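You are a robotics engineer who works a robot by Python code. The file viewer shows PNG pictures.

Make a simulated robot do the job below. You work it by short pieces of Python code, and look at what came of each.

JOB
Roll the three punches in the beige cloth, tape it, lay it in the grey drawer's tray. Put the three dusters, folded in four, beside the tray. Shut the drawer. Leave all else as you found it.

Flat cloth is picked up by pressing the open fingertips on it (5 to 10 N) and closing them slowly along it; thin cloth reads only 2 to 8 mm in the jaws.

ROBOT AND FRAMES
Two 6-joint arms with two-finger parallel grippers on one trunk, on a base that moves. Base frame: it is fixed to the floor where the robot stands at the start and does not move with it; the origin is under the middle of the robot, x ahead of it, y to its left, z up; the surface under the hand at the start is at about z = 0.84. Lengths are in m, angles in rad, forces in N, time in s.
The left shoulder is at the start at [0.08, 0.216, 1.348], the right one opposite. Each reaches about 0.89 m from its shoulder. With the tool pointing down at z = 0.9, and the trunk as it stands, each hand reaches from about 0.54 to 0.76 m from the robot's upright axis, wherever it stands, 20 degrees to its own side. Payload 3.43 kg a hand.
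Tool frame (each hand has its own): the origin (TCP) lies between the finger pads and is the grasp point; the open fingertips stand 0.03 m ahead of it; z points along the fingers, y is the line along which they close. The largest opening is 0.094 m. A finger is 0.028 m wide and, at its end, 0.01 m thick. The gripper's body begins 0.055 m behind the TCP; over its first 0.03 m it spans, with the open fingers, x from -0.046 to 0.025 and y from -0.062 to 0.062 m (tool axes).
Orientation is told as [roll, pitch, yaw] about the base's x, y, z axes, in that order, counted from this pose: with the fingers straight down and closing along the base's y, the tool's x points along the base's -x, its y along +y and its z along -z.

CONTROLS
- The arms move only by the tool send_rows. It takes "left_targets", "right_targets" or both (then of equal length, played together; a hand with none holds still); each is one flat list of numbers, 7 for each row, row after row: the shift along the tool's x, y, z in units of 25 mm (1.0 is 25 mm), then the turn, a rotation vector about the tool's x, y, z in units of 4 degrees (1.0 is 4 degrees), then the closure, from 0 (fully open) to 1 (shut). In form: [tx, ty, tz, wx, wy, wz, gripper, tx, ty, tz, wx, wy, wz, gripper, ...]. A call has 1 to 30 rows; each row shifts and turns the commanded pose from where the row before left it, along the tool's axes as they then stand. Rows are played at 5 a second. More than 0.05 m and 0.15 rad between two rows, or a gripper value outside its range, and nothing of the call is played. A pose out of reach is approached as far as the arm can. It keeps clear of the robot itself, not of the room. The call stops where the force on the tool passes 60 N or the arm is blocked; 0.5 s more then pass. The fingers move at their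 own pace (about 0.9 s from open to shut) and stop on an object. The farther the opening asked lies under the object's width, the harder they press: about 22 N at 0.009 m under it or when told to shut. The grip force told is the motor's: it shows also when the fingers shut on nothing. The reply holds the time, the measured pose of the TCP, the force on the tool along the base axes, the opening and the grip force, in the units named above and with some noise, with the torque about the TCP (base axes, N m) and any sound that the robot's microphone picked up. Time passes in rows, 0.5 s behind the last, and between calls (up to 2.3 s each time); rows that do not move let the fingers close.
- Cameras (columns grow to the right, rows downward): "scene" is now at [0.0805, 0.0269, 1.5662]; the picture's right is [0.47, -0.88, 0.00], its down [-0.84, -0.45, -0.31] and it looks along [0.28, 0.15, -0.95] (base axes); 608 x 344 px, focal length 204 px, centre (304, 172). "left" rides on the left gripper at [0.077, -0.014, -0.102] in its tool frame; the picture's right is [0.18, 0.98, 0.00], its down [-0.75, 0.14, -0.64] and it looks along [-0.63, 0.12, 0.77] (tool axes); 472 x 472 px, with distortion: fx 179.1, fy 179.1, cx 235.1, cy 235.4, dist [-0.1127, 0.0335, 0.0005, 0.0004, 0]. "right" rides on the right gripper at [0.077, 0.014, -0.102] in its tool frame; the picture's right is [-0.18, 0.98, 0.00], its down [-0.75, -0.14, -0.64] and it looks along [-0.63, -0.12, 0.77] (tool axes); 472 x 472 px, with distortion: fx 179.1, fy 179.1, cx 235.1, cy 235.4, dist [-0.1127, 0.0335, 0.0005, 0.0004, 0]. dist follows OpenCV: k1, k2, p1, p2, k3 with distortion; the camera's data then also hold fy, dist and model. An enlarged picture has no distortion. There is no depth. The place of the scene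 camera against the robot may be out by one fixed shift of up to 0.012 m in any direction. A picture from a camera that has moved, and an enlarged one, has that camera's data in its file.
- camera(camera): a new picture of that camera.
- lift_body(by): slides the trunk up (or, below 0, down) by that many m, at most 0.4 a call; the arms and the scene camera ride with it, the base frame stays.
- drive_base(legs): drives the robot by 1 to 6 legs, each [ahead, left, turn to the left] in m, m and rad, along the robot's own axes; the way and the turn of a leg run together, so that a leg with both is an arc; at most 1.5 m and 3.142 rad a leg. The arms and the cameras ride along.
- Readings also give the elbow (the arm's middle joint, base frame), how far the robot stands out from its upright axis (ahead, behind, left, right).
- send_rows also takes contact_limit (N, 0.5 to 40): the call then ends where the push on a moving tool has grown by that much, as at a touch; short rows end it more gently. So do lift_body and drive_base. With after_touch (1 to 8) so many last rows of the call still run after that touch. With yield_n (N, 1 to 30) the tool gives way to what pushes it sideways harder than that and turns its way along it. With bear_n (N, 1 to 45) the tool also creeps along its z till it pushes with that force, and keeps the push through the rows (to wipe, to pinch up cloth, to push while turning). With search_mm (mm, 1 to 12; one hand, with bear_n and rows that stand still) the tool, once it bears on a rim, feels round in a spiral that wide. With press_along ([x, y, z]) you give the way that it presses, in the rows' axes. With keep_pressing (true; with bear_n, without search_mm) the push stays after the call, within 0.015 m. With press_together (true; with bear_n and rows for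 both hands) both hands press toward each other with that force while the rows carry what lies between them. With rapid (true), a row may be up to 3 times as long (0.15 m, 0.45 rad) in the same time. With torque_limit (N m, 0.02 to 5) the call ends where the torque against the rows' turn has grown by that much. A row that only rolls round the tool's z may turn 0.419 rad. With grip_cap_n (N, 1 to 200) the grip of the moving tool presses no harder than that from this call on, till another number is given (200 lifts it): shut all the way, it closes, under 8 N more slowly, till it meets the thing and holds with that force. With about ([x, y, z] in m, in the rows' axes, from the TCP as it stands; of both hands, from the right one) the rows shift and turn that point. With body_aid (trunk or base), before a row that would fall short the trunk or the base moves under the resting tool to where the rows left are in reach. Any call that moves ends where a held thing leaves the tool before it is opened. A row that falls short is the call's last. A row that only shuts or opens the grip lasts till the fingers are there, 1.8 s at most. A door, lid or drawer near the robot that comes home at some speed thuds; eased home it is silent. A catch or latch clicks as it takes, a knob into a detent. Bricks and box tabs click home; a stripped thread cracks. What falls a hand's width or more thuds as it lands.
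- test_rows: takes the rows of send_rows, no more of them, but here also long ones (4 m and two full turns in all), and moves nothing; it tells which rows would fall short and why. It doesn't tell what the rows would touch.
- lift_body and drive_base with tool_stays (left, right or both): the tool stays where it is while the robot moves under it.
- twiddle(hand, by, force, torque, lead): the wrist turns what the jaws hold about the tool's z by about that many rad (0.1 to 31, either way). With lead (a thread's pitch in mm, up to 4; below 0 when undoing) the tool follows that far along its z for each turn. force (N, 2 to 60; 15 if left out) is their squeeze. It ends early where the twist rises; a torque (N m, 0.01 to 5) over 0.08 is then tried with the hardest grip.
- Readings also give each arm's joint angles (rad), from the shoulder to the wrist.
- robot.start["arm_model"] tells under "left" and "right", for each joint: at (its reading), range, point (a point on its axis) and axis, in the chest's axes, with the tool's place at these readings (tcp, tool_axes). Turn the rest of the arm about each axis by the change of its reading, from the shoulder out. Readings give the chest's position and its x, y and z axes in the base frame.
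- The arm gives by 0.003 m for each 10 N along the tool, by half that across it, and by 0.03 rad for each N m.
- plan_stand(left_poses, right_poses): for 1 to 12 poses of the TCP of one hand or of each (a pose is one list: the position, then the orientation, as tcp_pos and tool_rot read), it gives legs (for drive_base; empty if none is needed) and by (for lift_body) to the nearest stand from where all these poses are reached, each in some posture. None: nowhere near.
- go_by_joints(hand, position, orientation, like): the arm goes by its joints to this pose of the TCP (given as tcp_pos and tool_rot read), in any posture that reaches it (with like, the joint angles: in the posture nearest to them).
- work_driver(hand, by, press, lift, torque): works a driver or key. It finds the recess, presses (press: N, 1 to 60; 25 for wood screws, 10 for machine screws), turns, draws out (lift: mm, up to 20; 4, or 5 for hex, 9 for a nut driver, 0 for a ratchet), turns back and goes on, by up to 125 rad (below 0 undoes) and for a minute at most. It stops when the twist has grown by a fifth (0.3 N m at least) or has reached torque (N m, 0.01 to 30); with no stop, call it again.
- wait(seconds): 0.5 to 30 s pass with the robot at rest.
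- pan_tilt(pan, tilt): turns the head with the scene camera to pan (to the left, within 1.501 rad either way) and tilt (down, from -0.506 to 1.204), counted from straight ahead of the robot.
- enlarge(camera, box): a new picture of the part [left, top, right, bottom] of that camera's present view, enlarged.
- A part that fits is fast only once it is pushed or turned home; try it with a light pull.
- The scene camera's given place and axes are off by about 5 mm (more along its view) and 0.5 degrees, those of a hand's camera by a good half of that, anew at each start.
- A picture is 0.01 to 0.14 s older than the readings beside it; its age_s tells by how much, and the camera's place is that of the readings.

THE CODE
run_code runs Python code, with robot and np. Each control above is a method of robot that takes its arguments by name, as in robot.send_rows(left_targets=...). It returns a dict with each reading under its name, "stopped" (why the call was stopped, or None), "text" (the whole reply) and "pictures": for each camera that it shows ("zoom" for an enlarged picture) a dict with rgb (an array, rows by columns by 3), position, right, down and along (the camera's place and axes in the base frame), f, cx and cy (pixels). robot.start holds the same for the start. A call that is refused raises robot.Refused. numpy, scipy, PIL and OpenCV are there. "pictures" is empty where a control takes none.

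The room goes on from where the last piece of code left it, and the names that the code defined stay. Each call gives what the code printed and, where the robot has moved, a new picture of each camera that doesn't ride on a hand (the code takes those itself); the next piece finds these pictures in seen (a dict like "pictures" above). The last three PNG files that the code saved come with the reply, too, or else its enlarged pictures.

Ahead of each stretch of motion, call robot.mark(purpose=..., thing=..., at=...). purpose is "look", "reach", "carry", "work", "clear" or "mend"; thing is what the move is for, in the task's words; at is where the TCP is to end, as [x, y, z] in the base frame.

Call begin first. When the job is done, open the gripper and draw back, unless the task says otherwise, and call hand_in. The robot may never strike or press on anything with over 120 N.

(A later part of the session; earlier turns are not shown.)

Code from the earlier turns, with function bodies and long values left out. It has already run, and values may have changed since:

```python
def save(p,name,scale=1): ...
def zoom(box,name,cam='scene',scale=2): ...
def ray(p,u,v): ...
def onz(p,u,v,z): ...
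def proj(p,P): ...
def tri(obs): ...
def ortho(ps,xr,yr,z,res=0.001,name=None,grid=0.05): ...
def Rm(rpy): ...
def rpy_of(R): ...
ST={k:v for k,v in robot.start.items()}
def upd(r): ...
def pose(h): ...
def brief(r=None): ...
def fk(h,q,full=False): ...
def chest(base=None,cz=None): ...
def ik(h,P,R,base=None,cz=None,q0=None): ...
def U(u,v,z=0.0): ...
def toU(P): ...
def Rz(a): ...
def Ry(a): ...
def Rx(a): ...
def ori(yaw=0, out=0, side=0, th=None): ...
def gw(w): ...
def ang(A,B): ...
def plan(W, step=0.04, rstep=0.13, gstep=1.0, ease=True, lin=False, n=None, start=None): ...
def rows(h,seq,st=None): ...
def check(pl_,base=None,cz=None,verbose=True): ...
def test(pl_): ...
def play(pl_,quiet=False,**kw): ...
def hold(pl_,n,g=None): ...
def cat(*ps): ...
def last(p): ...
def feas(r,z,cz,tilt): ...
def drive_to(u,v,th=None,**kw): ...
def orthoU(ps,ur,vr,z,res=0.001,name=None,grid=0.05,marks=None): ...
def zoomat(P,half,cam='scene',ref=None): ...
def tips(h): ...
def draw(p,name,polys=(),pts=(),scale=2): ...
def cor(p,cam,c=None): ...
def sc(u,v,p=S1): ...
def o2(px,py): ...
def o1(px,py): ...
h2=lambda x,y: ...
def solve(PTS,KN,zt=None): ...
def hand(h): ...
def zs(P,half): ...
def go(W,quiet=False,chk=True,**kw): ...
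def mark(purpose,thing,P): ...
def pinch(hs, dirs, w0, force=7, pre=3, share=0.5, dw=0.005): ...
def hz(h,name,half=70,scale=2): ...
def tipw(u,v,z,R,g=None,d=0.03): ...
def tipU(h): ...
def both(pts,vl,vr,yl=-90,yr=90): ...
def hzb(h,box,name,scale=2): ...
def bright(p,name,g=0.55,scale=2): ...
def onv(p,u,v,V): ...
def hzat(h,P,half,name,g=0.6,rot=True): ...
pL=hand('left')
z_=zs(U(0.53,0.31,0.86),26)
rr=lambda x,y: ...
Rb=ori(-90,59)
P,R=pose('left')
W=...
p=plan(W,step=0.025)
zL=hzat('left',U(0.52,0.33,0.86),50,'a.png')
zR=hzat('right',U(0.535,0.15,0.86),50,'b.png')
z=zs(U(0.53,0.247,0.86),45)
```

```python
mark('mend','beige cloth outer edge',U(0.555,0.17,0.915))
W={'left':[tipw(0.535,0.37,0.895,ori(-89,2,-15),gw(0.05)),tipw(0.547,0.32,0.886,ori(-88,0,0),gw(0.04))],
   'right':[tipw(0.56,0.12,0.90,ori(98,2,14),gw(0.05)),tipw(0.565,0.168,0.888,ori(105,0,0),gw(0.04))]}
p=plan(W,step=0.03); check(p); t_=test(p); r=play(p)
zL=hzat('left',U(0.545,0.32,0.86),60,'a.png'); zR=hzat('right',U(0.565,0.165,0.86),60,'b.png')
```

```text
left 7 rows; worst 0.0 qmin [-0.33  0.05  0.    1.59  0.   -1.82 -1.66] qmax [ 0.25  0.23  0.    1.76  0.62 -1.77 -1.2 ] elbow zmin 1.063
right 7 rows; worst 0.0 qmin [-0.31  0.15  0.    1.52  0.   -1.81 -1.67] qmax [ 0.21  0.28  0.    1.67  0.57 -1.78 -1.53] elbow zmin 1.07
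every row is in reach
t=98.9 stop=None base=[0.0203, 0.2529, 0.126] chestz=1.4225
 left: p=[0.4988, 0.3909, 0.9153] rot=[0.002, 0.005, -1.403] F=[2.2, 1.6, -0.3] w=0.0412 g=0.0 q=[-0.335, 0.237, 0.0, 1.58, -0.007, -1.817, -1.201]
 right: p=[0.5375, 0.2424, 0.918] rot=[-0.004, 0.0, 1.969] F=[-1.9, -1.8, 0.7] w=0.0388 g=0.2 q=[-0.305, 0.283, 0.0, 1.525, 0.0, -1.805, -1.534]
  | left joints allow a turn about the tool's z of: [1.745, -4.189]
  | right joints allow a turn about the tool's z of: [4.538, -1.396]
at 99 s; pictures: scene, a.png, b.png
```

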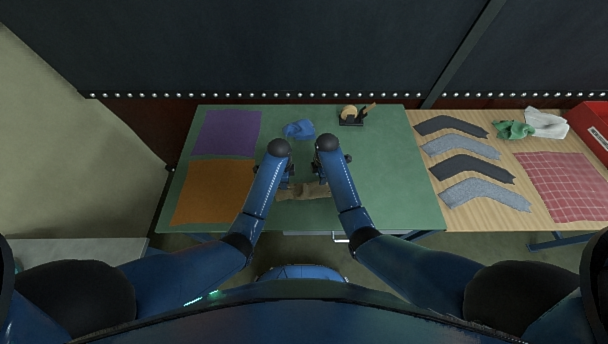

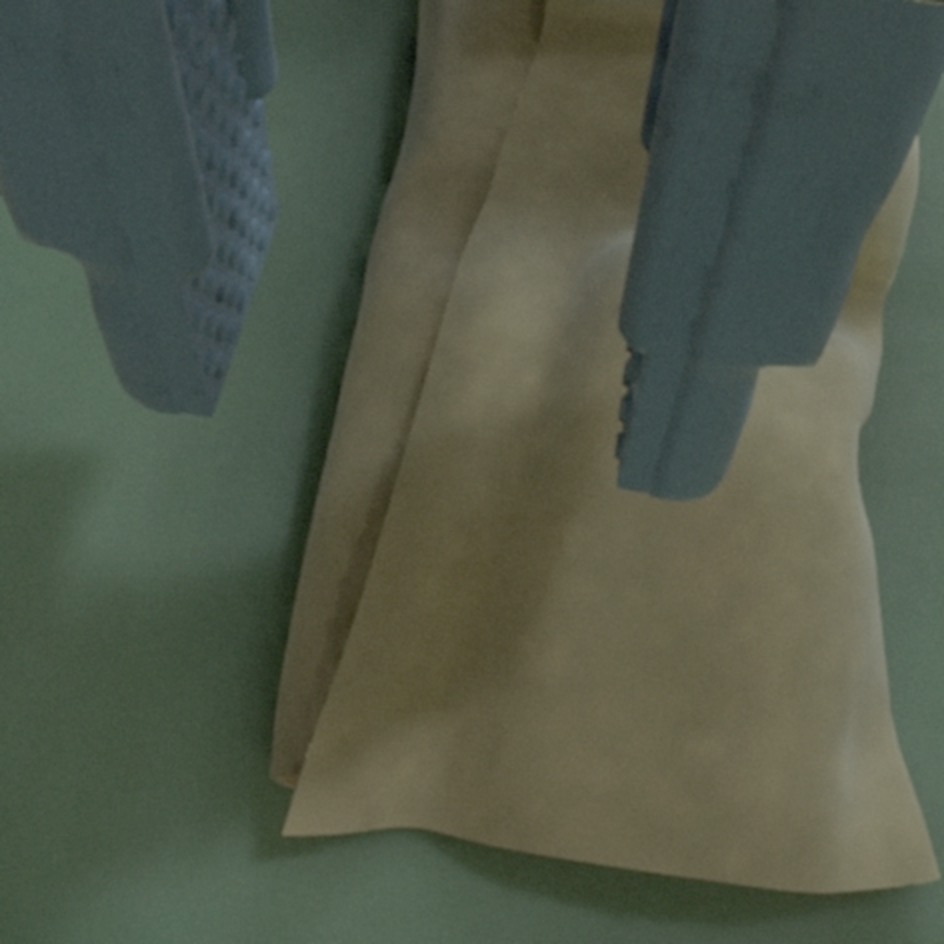

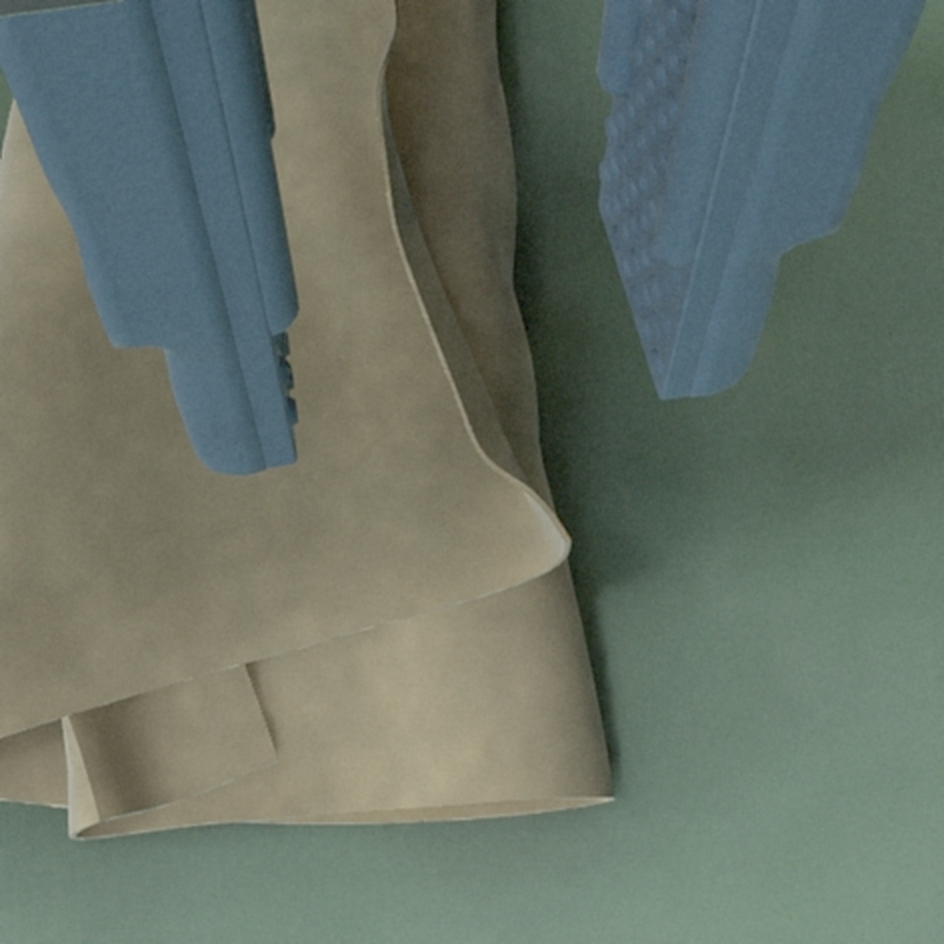

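```python
def on_curve(pa,uv,pb,curve,tr=(0.05,0.35)):
    o,d=ray(pa,*uv); ts=np.linspace(*tr,3000); Pp=o+ts[:,None]*d; q=proj(pb,Pp)
    c=np.array([h2(*a) for a in curve]); cc=np.concatenate([np.linspace(c[i],c[i+1],60) for i in range(len(c)-1)])
    dd=np.linalg.norm(q[:,None]-cc[None],axis=2).min(1); i=dd.argmin(); return toU(Pp[i]).round(4),round(dd[i],2)
cl=[(213,309),(300,307),(420,305),(470,310),(510,313)]
for a in((283,835),(330,690),(385,510),(430,360),(470,230),(500,160)): print('L',on_curve(zL,rr(*a),z,cl))
cr=[(874,212),(840,245),(790,266),(740,283),(690,290),(660,285),(600,280)]
for a in((570,540),(490,460),(450,370),(395,220),(380,90)): print('R',on_curve(zR,rr(*a),z,cr))
cf=[(240,303),(330,288),(430,279),(530,277),(640,263),(760,252),(880,234),(945,229)]
for a in((272,770),(300,570),(345,380),(385,200)): print('Lfar',on_curve(zL,rr(*a),z,cf))
for a in((612,797),(575,600),(535,380),(513,200)): print('Rfar',on_curve(zR,rr(*a),z,cf))
```

```text
L (array([0.5582, 0.3629, 0.8379]), np.float64(0.16))
L (array([0.5565, 0.347 , 0.8425]), np.float64(0.16))
L (array([0.5549, 0.3243, 0.8462]), np.float64(0.21))
L (array([0.5536, 0.3031, 0.8499]), np.float64(0.11))
L (array([0.5529, 0.2783, 0.8472]), np.float64(0.04))
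L (array([0.5503, 0.2686, 0.8531]), np.float64(1.54))
R (array([0.5778, 0.1582, 0.8543]), np.float64(0.02))
R (array([0.5671, 0.1635, 0.8644]), np.float64(1.16))
R (array([0.5614, 0.1731, 0.8689]), np.float64(0.07))
R (array([0.552 , 0.1949, 0.8701]), np.float64(0.03))
R (array([0.5478, 0.2151, 0.8737]), np.float64(0.09))
Lfar (array([0.5621, 0.3556, 0.835 ]), np.float64(0.18))
Lfar (array([0.5652, 0.3315, 0.8381]), np.float64(0.23))
Lfar (array([0.5659, 0.3047, 0.8424]), np.float64(0.02))
Lfar (array([0.5685, 0.2702, 0.8398]), np.float64(0.13))
Rfar (array([0.5843, 0.1313, 0.8431]), np.float64(0.05))
Rfar (array([0.5789, 0.1525, 0.8493]), np.float64(0.16))
Rfar (array([0.5725, 0.1815, 0.8528]), np.float64(0.09))
Rfar (array([0.5678, 0.2105, 0.8552]), np.float64(0.08))
at 99 s; pictures: none, as the robot has not moved
```

```python
mark('mend','beige cloth outer edge',U(0.556,0.18,0.893))
r=go({'right':[tipw(0.557,0.178,0.875,ori(110),gw(0.038)),tipw(0.556,0.178,0.863,ori(110),None)]},step=0.012,quiet=True)
zR=hzat('right',U(0.556,0.175,0.865),60,'a.png')
P,R=pose('right')
r=play({'right':[(P,R,gw(w)) for w in(0.03,0.022,0.014,0.0,0.0)]})
zR=hzat('right',U(0.556,0.175,0.865),60,'b.png')
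```

```text
t=102.5 stop=None base=[0.0203, 0.2529, 0.126] chestz=1.4225
 left: p=[0.4986, 0.3909, 0.9154] rot=[0.002, 0.005, -1.403] F=[2.0, 1.7, -0.4] w=0.0412 g=0.1 q=[-0.333, 0.237, 0.0, 1.58, -0.005, -1.817, -1.201]
 right: p=[0.5275, 0.2511, 0.893] rot=[0.007, -0.002, 2.054] F=[-1.5, -0.8, 0.6] w=0.0 g=17.6 q=[-0.332, 0.267, 0.0, 1.468, 0.002, -1.742, -1.592]
  | right joints allow a turn about the tool's z of: [4.538, -1.396]
at 103 s; pictures: scene, a.png, b.png
```

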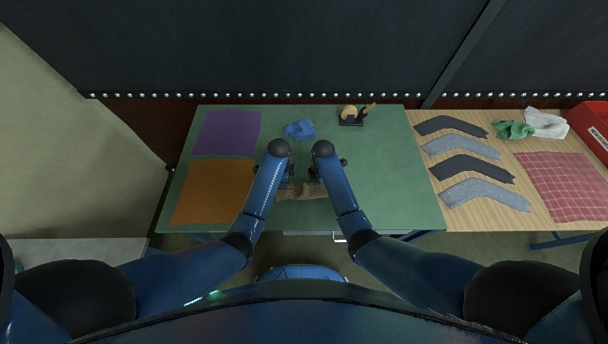

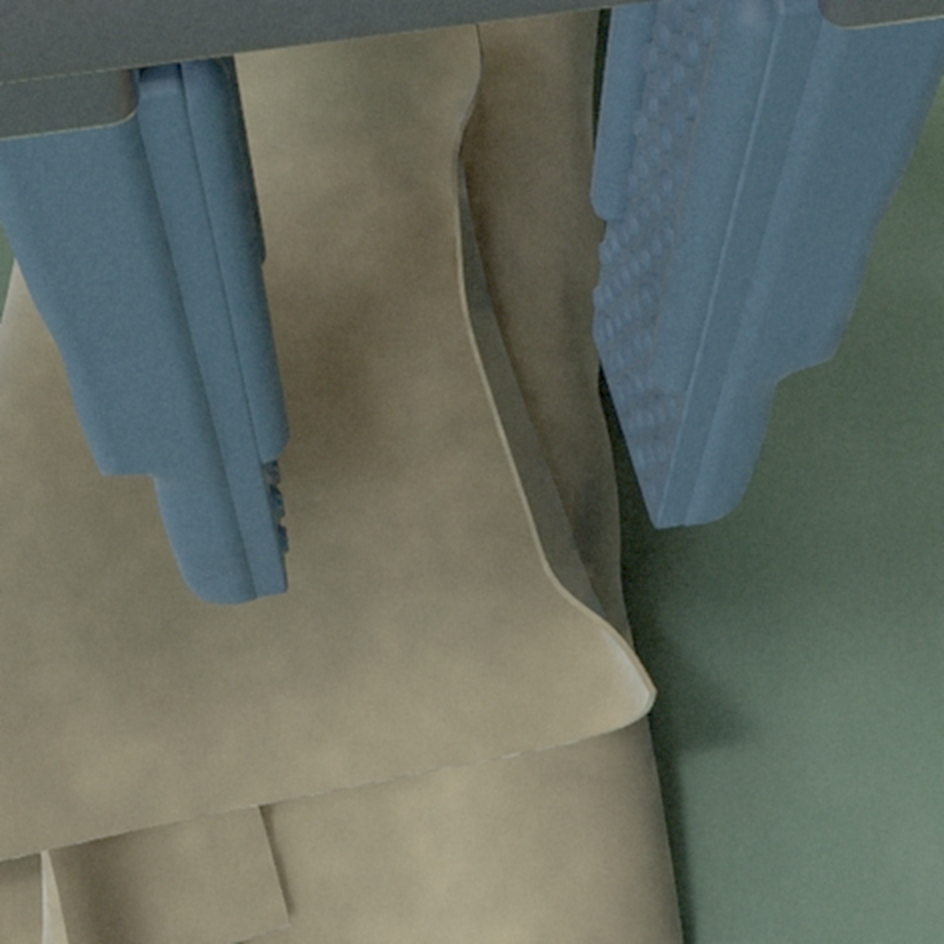

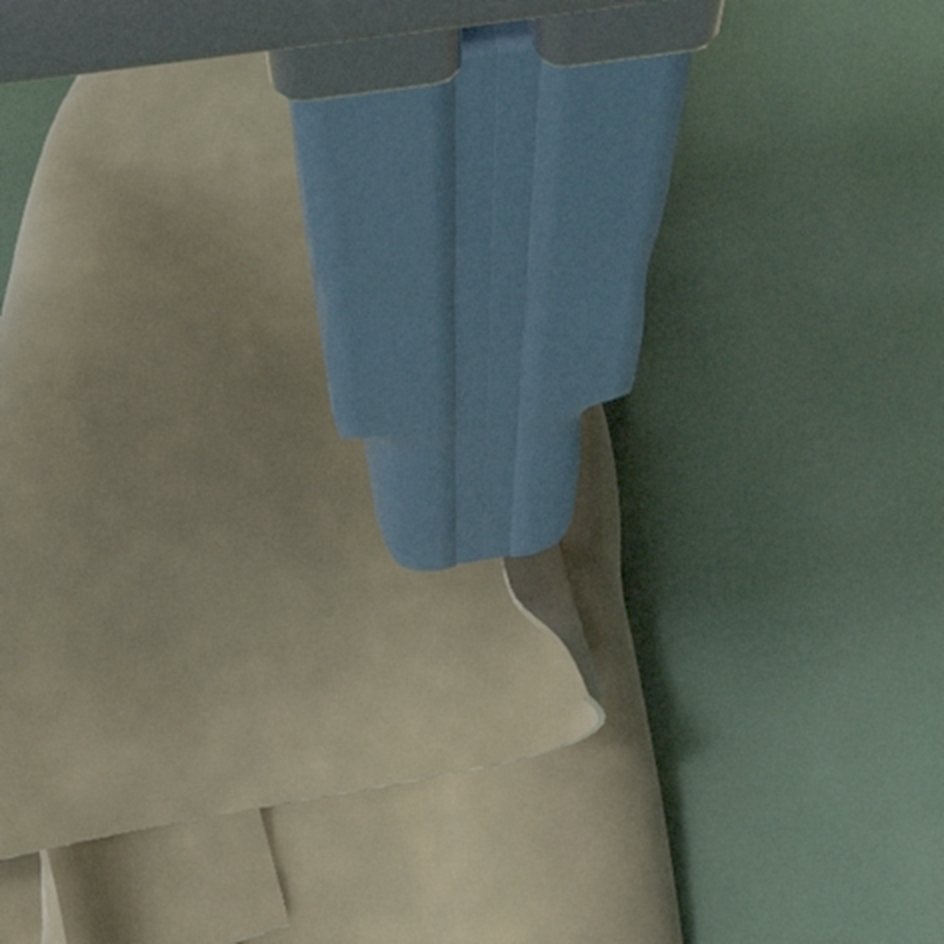

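```python
P,R=pose('right')
r=play({'right':[(P+U(0,0,0.004),R,gw(0.038))]},quiet=True)
r=go({'right':[tipw(0.554,0.176,0.8545,ori(108),None)]},step=0.008)
zR=hzat('right',U(0.556,0.175,0.858),60,'a.png')
```

```text
t=104.4 stop=None base=[0.0203, 0.2529, 0.126] chestz=1.4225
 left: p=[0.4985, 0.3909, 0.9154] rot=[0.004, 0.005, -1.403] F=[2.0, 2.0, -0.5] w=0.0412 g=0.1 q=[-0.333, 0.237, 0.0, 1.58, -0.005, -1.817, -1.201]
 right: p=[0.5261, 0.2499, 0.8856] rot=[0.0, 0.002, 2.023] F=[-0.3, 0.2, 0.9] w=0.038 g=0.0 q=[-0.332, 0.258, 0.0, 1.457, -0.002, -1.716, -1.56]
  | right joints allow a turn about the tool's z of: [4.538, -1.396]
at 104 s; pictures: scene, a.png
```

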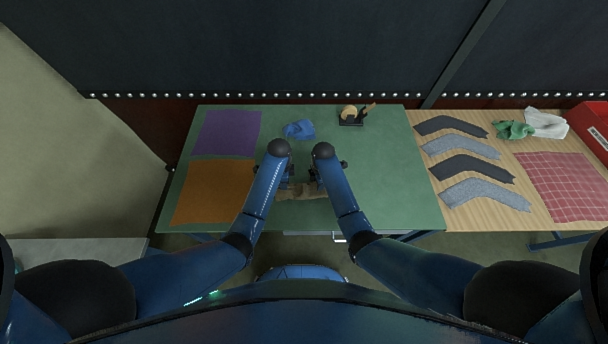

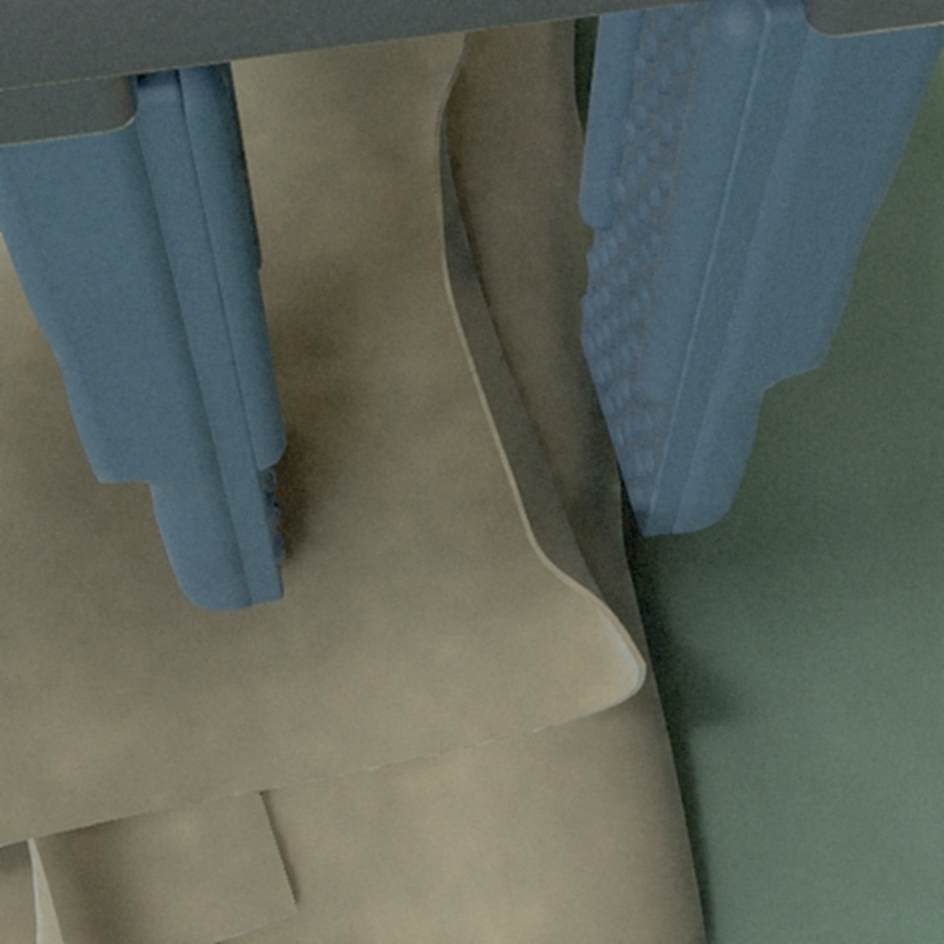

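```python
P,R=pose('right'); P=P-np.array([0,0,0.0015])
r=play({'right':[(P,R,gw(w)) for w in(0.03,0.022,0.014,0.0,0.0)]})
zR=hzat('right',U(0.556,0.175,0.858),60,'b.png')
```

```text
t=106.3 stop=None base=[0.0202, 0.2529, 0.126] chestz=1.4225
 left: p=[0.4981, 0.3907, 0.9155] rot=[0.004, 0.005, -1.403] F=[2.2, 1.8, -0.3] w=0.0412 g=0.1 q=[-0.333, 0.237, 0.0, 1.58, -0.007, -1.817, -1.201]
 right: p=[0.5257, 0.2495, 0.8871] rot=[-0.009, 0.002, 2.019] F=[-1.7, -1.0, 8.0] w=0.0024 g=20.7 q=[-0.332, 0.253, 0.0, 1.468, -0.002, -1.714, -1.559]
  | right joints allow a turn about the tool's z of: [4.538, -1.396]
at 106 s; pictures: scene, b.png
```

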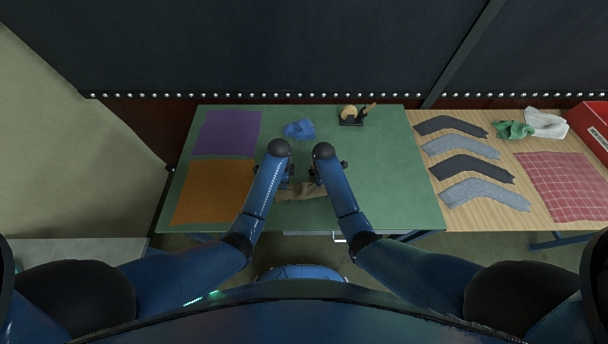

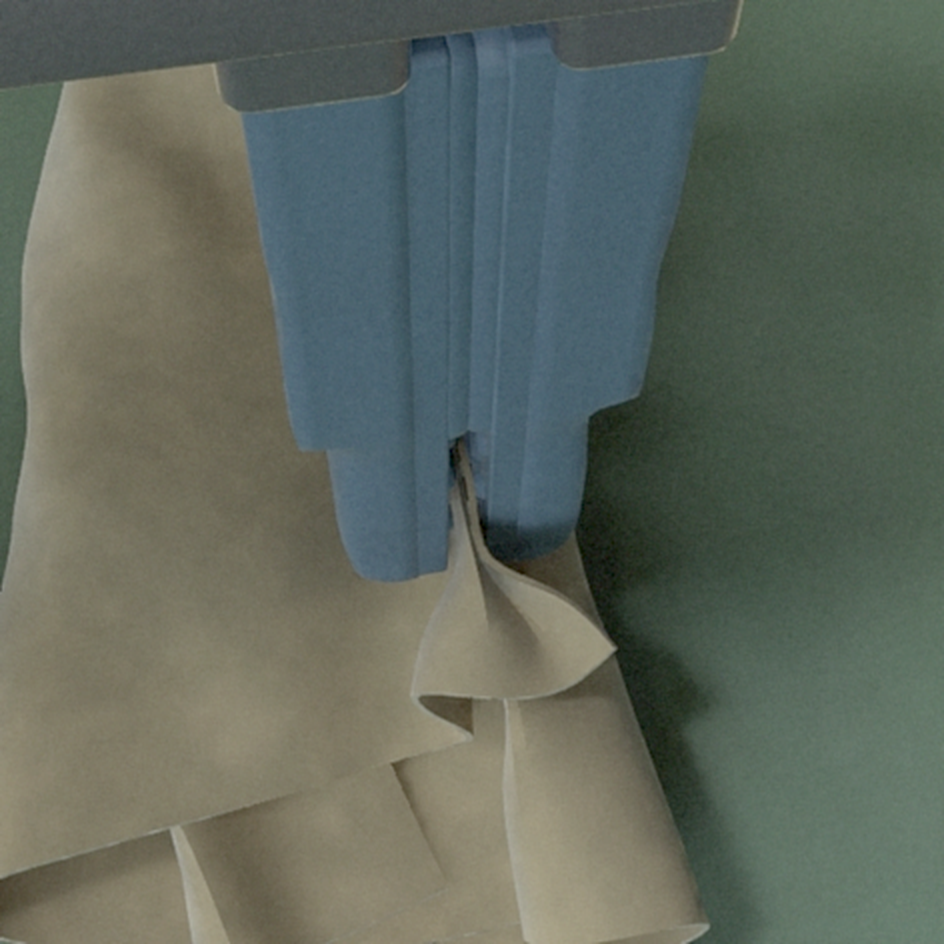

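```python
r=go({'right':[tipw(0.548,0.174,0.878,ori(104,4)),tipw(0.525,0.168,0.90,ori(98,12))]},step=0.012)
zR=hzat('right',U(0.535,0.175,0.87),90,'b.png'); zL=hzat('left',U(0.53,0.30,0.865),80,'a.png')
z=zs(U(0.53,0.247,0.86),45); bright(z,'c.png',0.7)
```

```text
t=108.0 stop=None base=[0.0202, 0.2529, 0.126] chestz=1.4225
 left: p=[0.4988, 0.391, 0.9153] rot=[0.002, 0.005, -1.403] F=[0.2, 0.8, -0.5] w=0.0412 g=0.1 q=[-0.333, 0.237, 0.0, 1.581, -0.005, -1.817, -1.201]
 right: p=[0.4914, 0.2362, 0.9256] rot=[-0.199, 0.03, 1.841] F=[0.2, 0.4, -3.3] w=0.0024 g=19.9 q=[-0.375, 0.059, 0.0, 1.829, -0.075, -1.7, -1.356]
  | right joints allow a turn about the tool's z of: [4.363, -1.571]
at 108 s; pictures: scene, b.png, a.png, c.png
```

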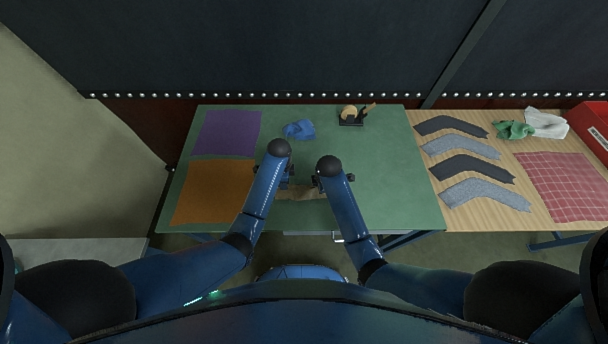

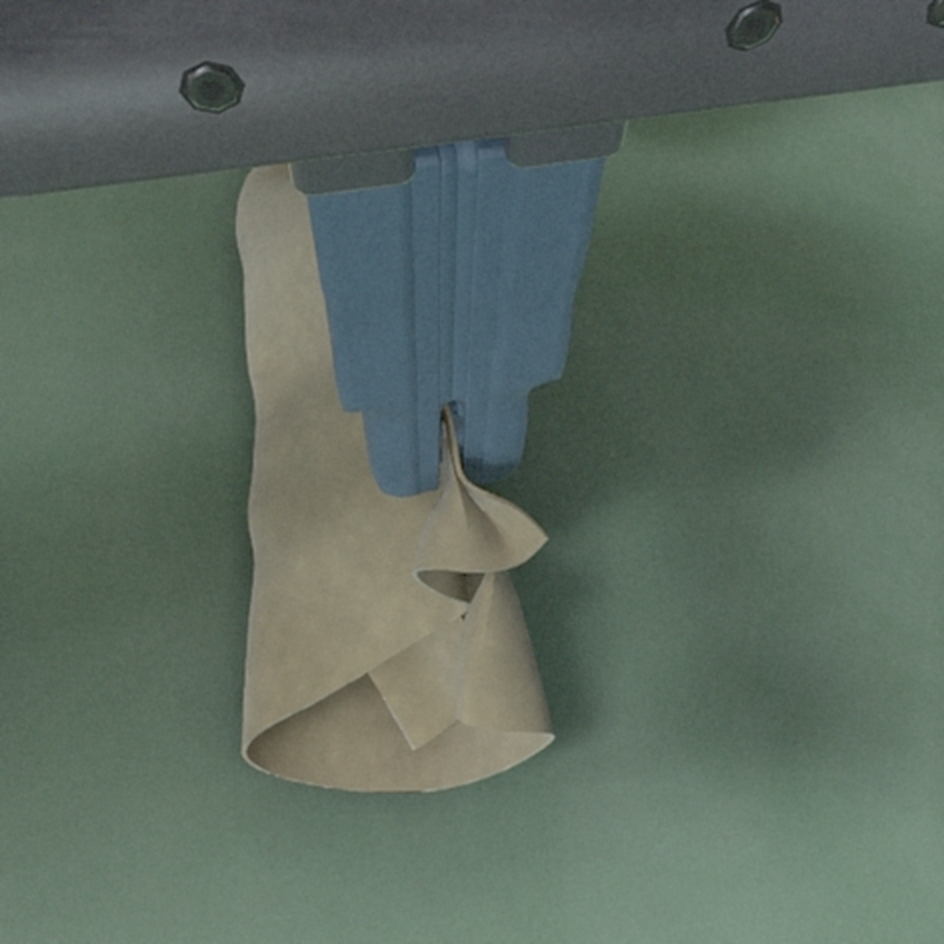

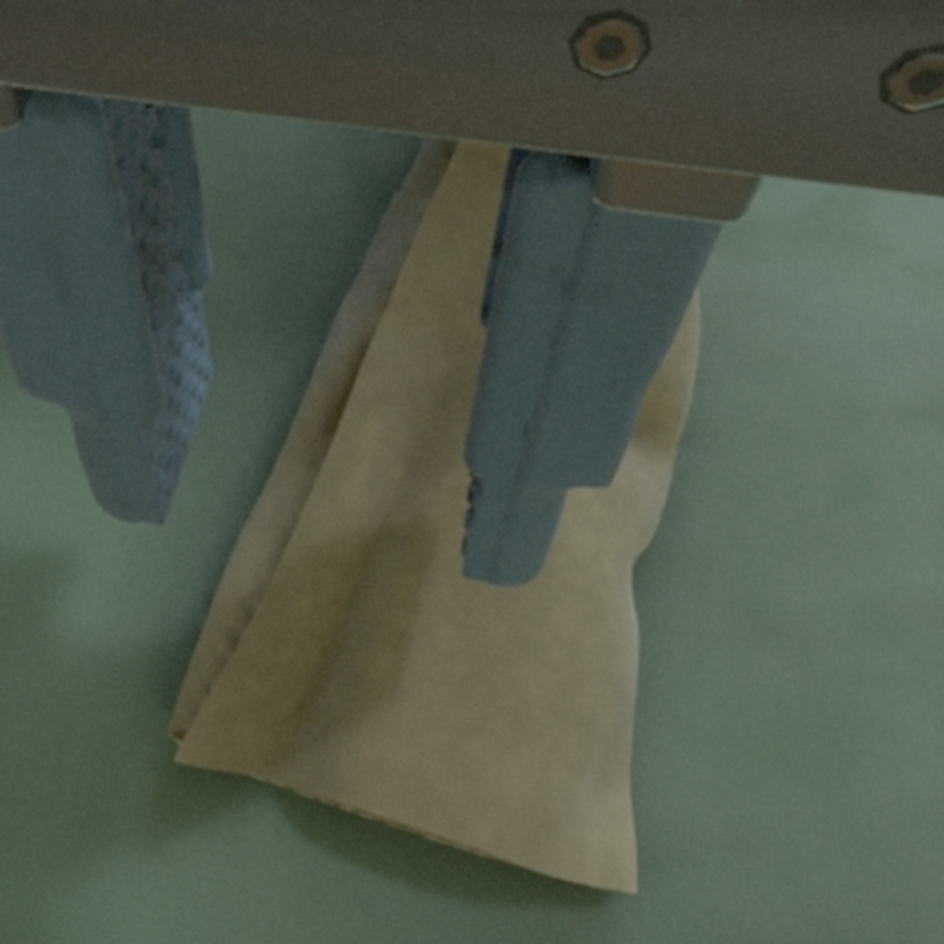

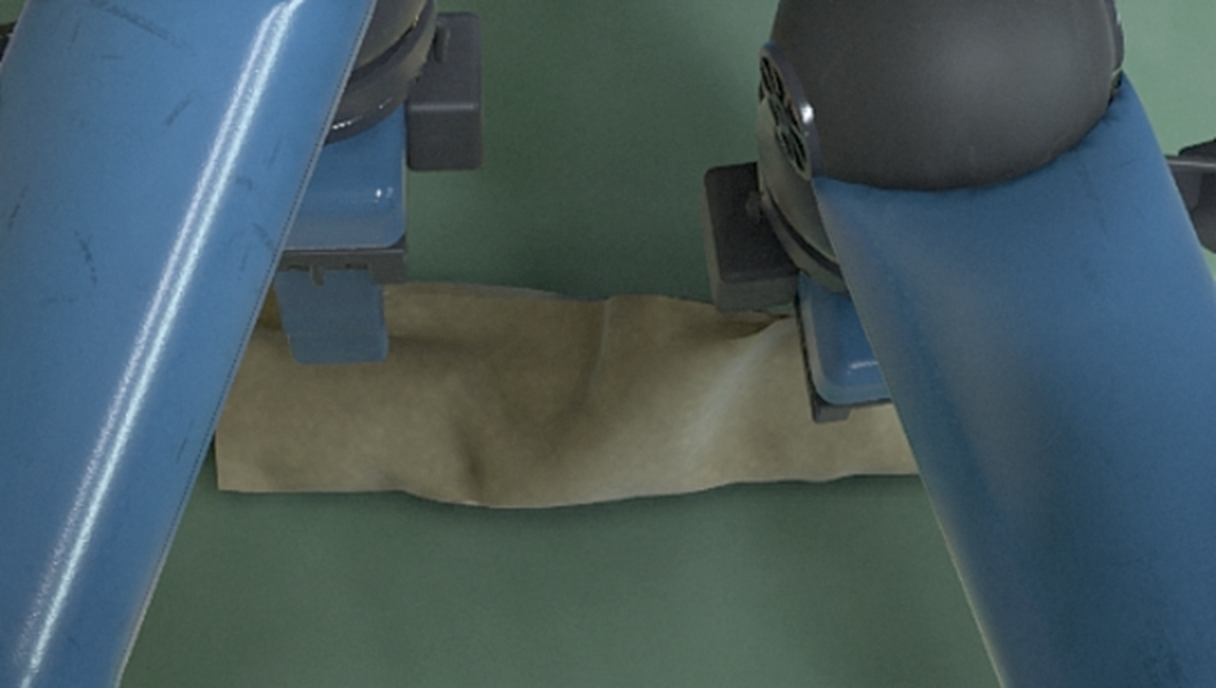

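```python
r=go({'right':[tipw(0.545,0.173,0.878,ori(100,4)),tipw(0.551,0.175,0.865,ori(101,0))]},step=0.014,quiet=True)
P,R=pose('right')
r=play({'right':[(P,R,gw(0.02))]})
zR=hzat('right',U(0.55,0.175,0.86),60,'b.png')
```

```text
t=110.2 stop=None base=[0.0203, 0.2529, 0.126] chestz=1.4225
 left: p=[0.4986, 0.3909, 0.9153] rot=[0.002, 0.005, -1.403] F=[0.1, 1.1, 0.3] w=0.0412 g=0.0 q=[-0.333, 0.237, 0.0, 1.58, -0.005, -1.817, -1.201]
 right: p=[0.5227, 0.2477, 0.8959] rot=[-0.002, -0.002, 1.901] F=[-1.5, -0.7, 1.3] w=0.0204 g=0.1 q=[-0.328, 0.246, 0.0, 1.506, 0.002, -1.751, -1.442]
  | right joints allow a turn about the tool's z of: [4.363, -1.571]
at 110 s; pictures: scene, b.png
```

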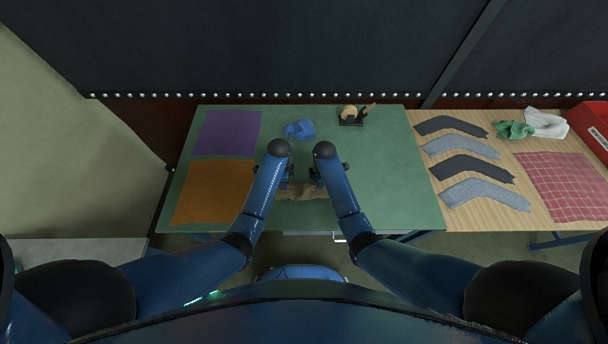

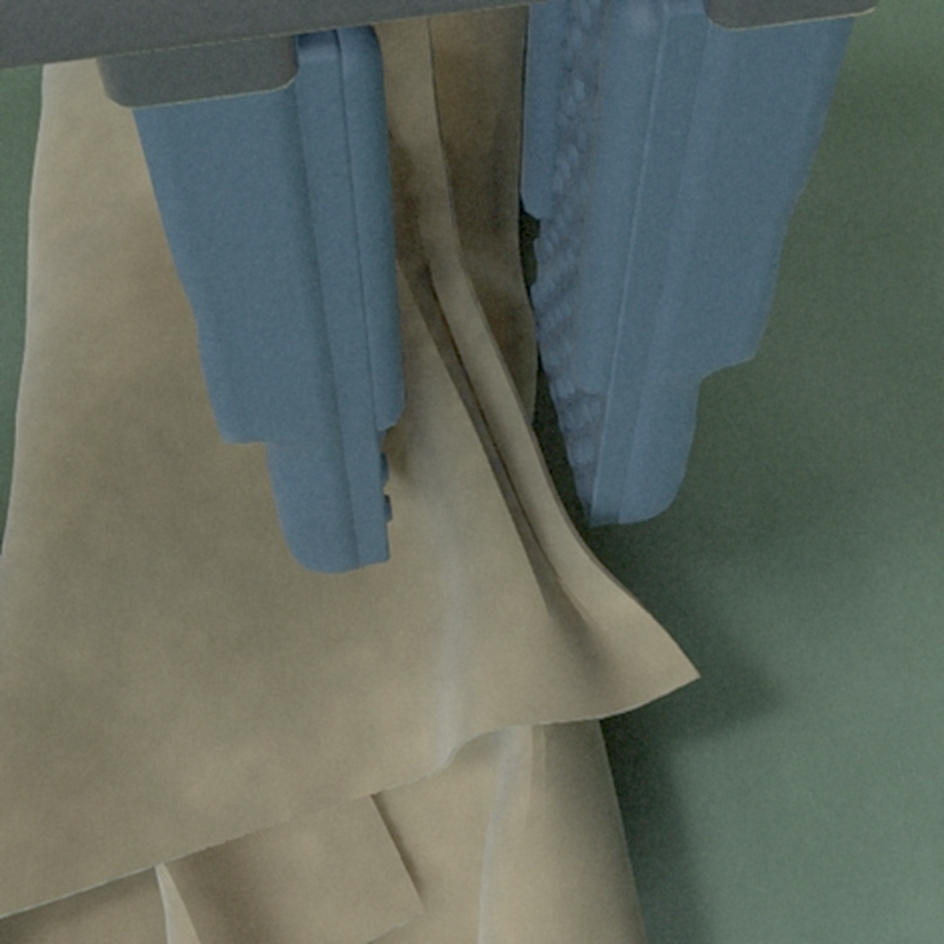

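```python
P,R=pose('right'); P=P+U(0.001,0,-0.002)
r=play({'right':[(P,R,1.0)]*2})
zR=hzat('right',U(0.55,0.175,0.86),60,'a.png')
if ST['right_width']>0.001:
    r=go({'right':[tipw(0.545,0.172,0.88,ori(100,4)),tipw(0.522,0.165,0.90,ori(96,12))]},step=0.012)
    zR=hzat('right',U(0.535,0.175,0.87),90,'b.png')
    z=zs(U(0.53,0.247,0.86),45); bright(z,'c.png',0.7)
```

```text
t=111.1 stop=None base=[0.0203, 0.2529, 0.126] chestz=1.4225
 left: p=[0.4985, 0.3909, 0.9153] rot=[0.002, 0.005, -1.403] F=[0.2, 0.9, 0.3] w=0.0412 g=0.0 q=[-0.333, 0.237, 0.0, 1.58, -0.005, -1.817, -1.201]
 right: p=[0.5238, 0.2478, 0.8936] rot=[-0.002, -0.002, 1.901] F=[-2.0, -2.1, 2.0] w=0.0024 g=22.0 q=[-0.328, 0.25, 0.0, 1.496, 0.002, -1.744, -1.443]
  | right joints allow a turn about the tool's z of: [4.363, -1.571]
t=112.8 stop=None base=[0.0203, 0.2529, 0.126] chestz=1.4225
 left: p=[0.4989, 0.3911, 0.9152] rot=[0.002, 0.005, -1.403] F=[0.2, 1.0, 0.2] w=0.0412 g=0.0 q=[-0.333, 0.237, 0.0, 1.581, -0.005, -1.817, -1.201]
 right: p=[0.4886, 0.233, 0.9291] rot=[-0.206, 0.021, 1.803] F=[-0.5, 0.8, -3.5] w=0.0024 g=21.8 q=[-0.372, 0.047, 0.0, 1.854, -0.075, -1.707, -1.321]
  | right joints allow a turn about the tool's z of: [4.189, -1.571]
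at 113 s; pictures: scene, a.png, b.png, c.png
```

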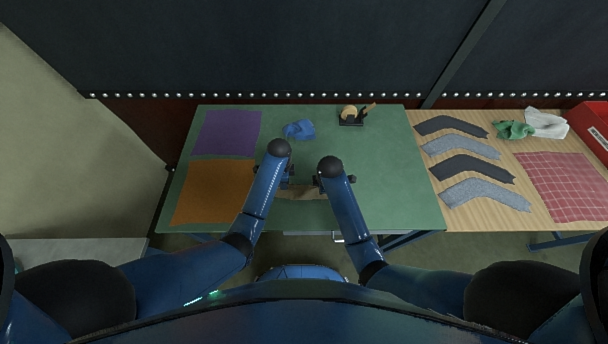

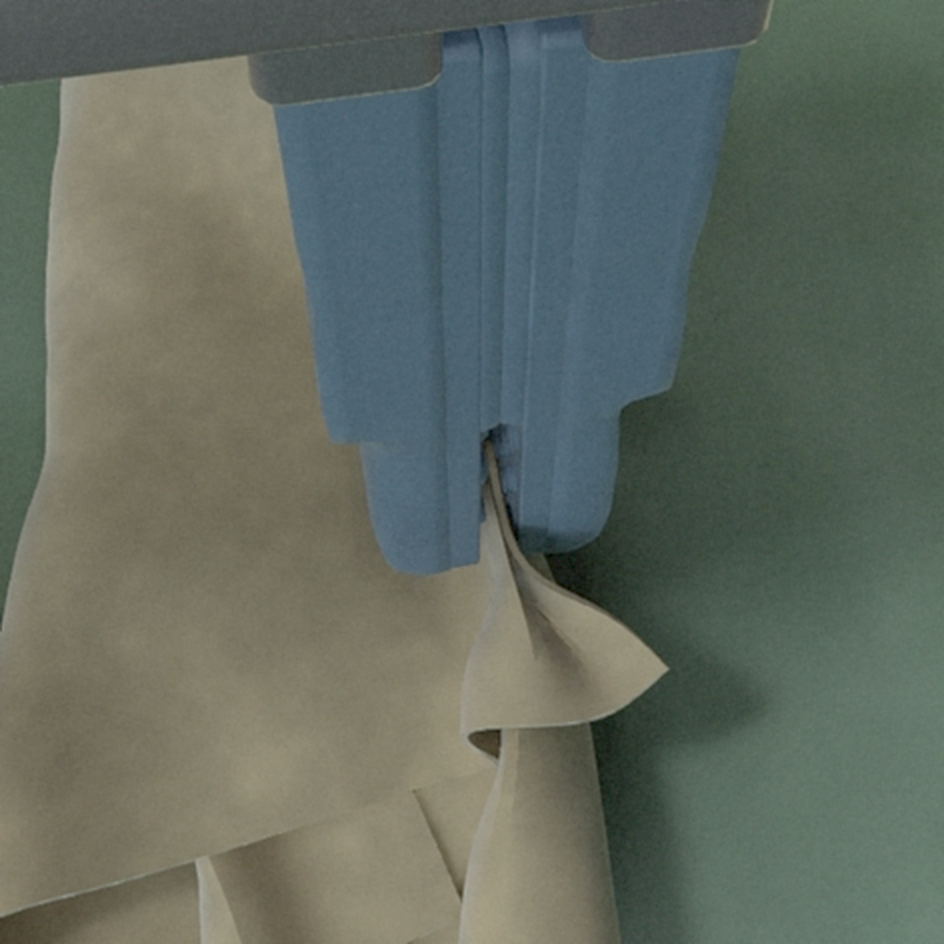

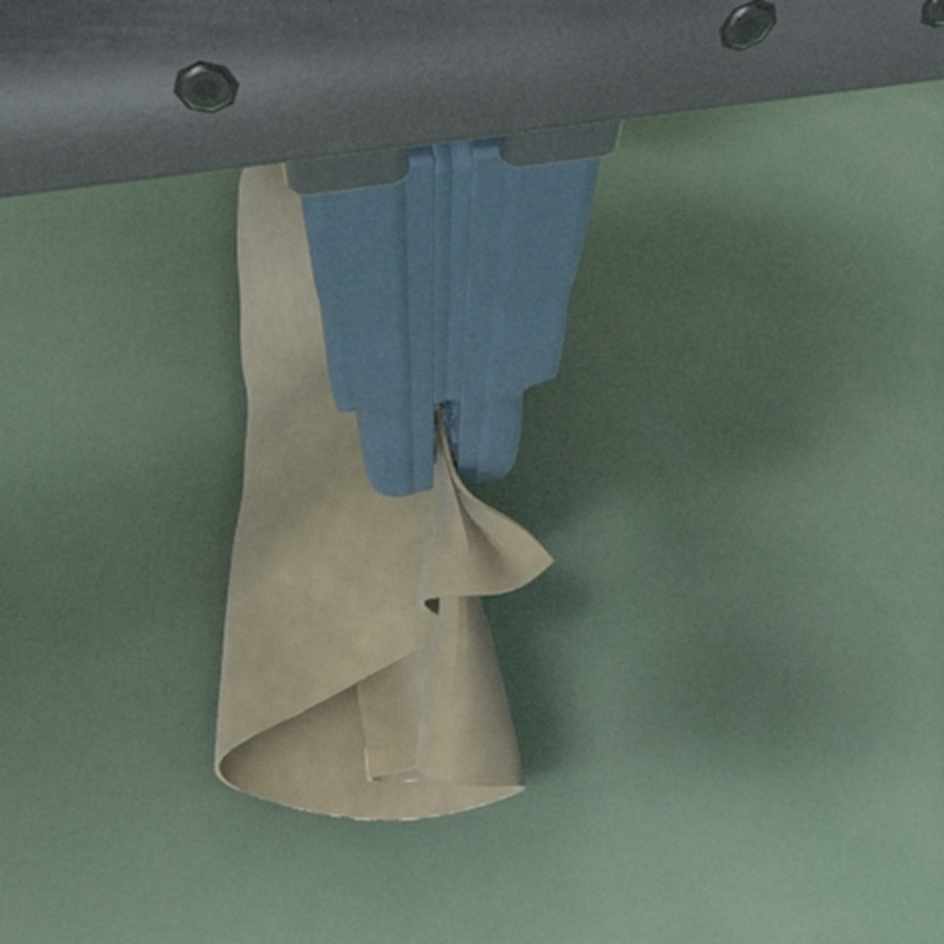

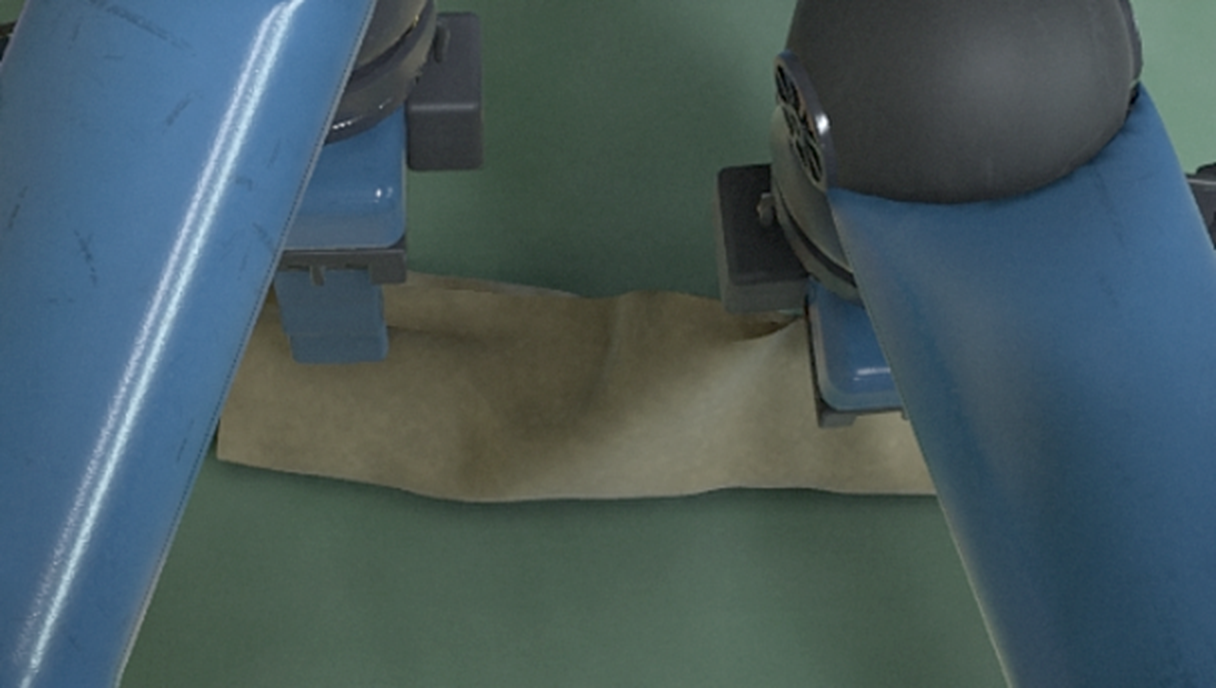

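```python
p=plan({'right':[tipw(0.50,0.162,0.90,ori(93,22)),tipw(0.478,0.160,0.897,ori(90,30))]},step=0.008)
P,R=pose('right'); p={'right':[(P,R,1.0)]*2+p['right']}
r=play(p,grip_cap_n=2)
zR=hzat('right',U(0.50,0.175,0.87),100,'b.png'); zL=hzat('left',U(0.53,0.30,0.865),80,'a.png')
z=zs(U(0.52,0.247,0.86),45); bright(z,'c.png',0.7)
```

```text
t=115.4 stop=None base=[0.0203, 0.2529, 0.126] chestz=1.4225
 left: p=[0.4987, 0.3909, 0.9152] rot=[0.002, 0.005, -1.403] F=[0.1, 1.0, 0.0] w=0.0412 g=0.0 q=[-0.333, 0.237, 0.0, 1.58, -0.005, -1.817, -1.201]
 right: p=[0.4373, 0.2204, 0.9232] rot=[-0.525, 0.002, 1.712] F=[0.3, 0.6, -0.4] w=0.0024 g=2.8 q=[-0.506, -0.257, 0.0, 2.063, -0.248, -1.342, -1.077]
  | right joints allow a turn about the tool's z of: [4.014, -1.92]
at 115 s; pictures: scene, b.png, a.png, c.png
```

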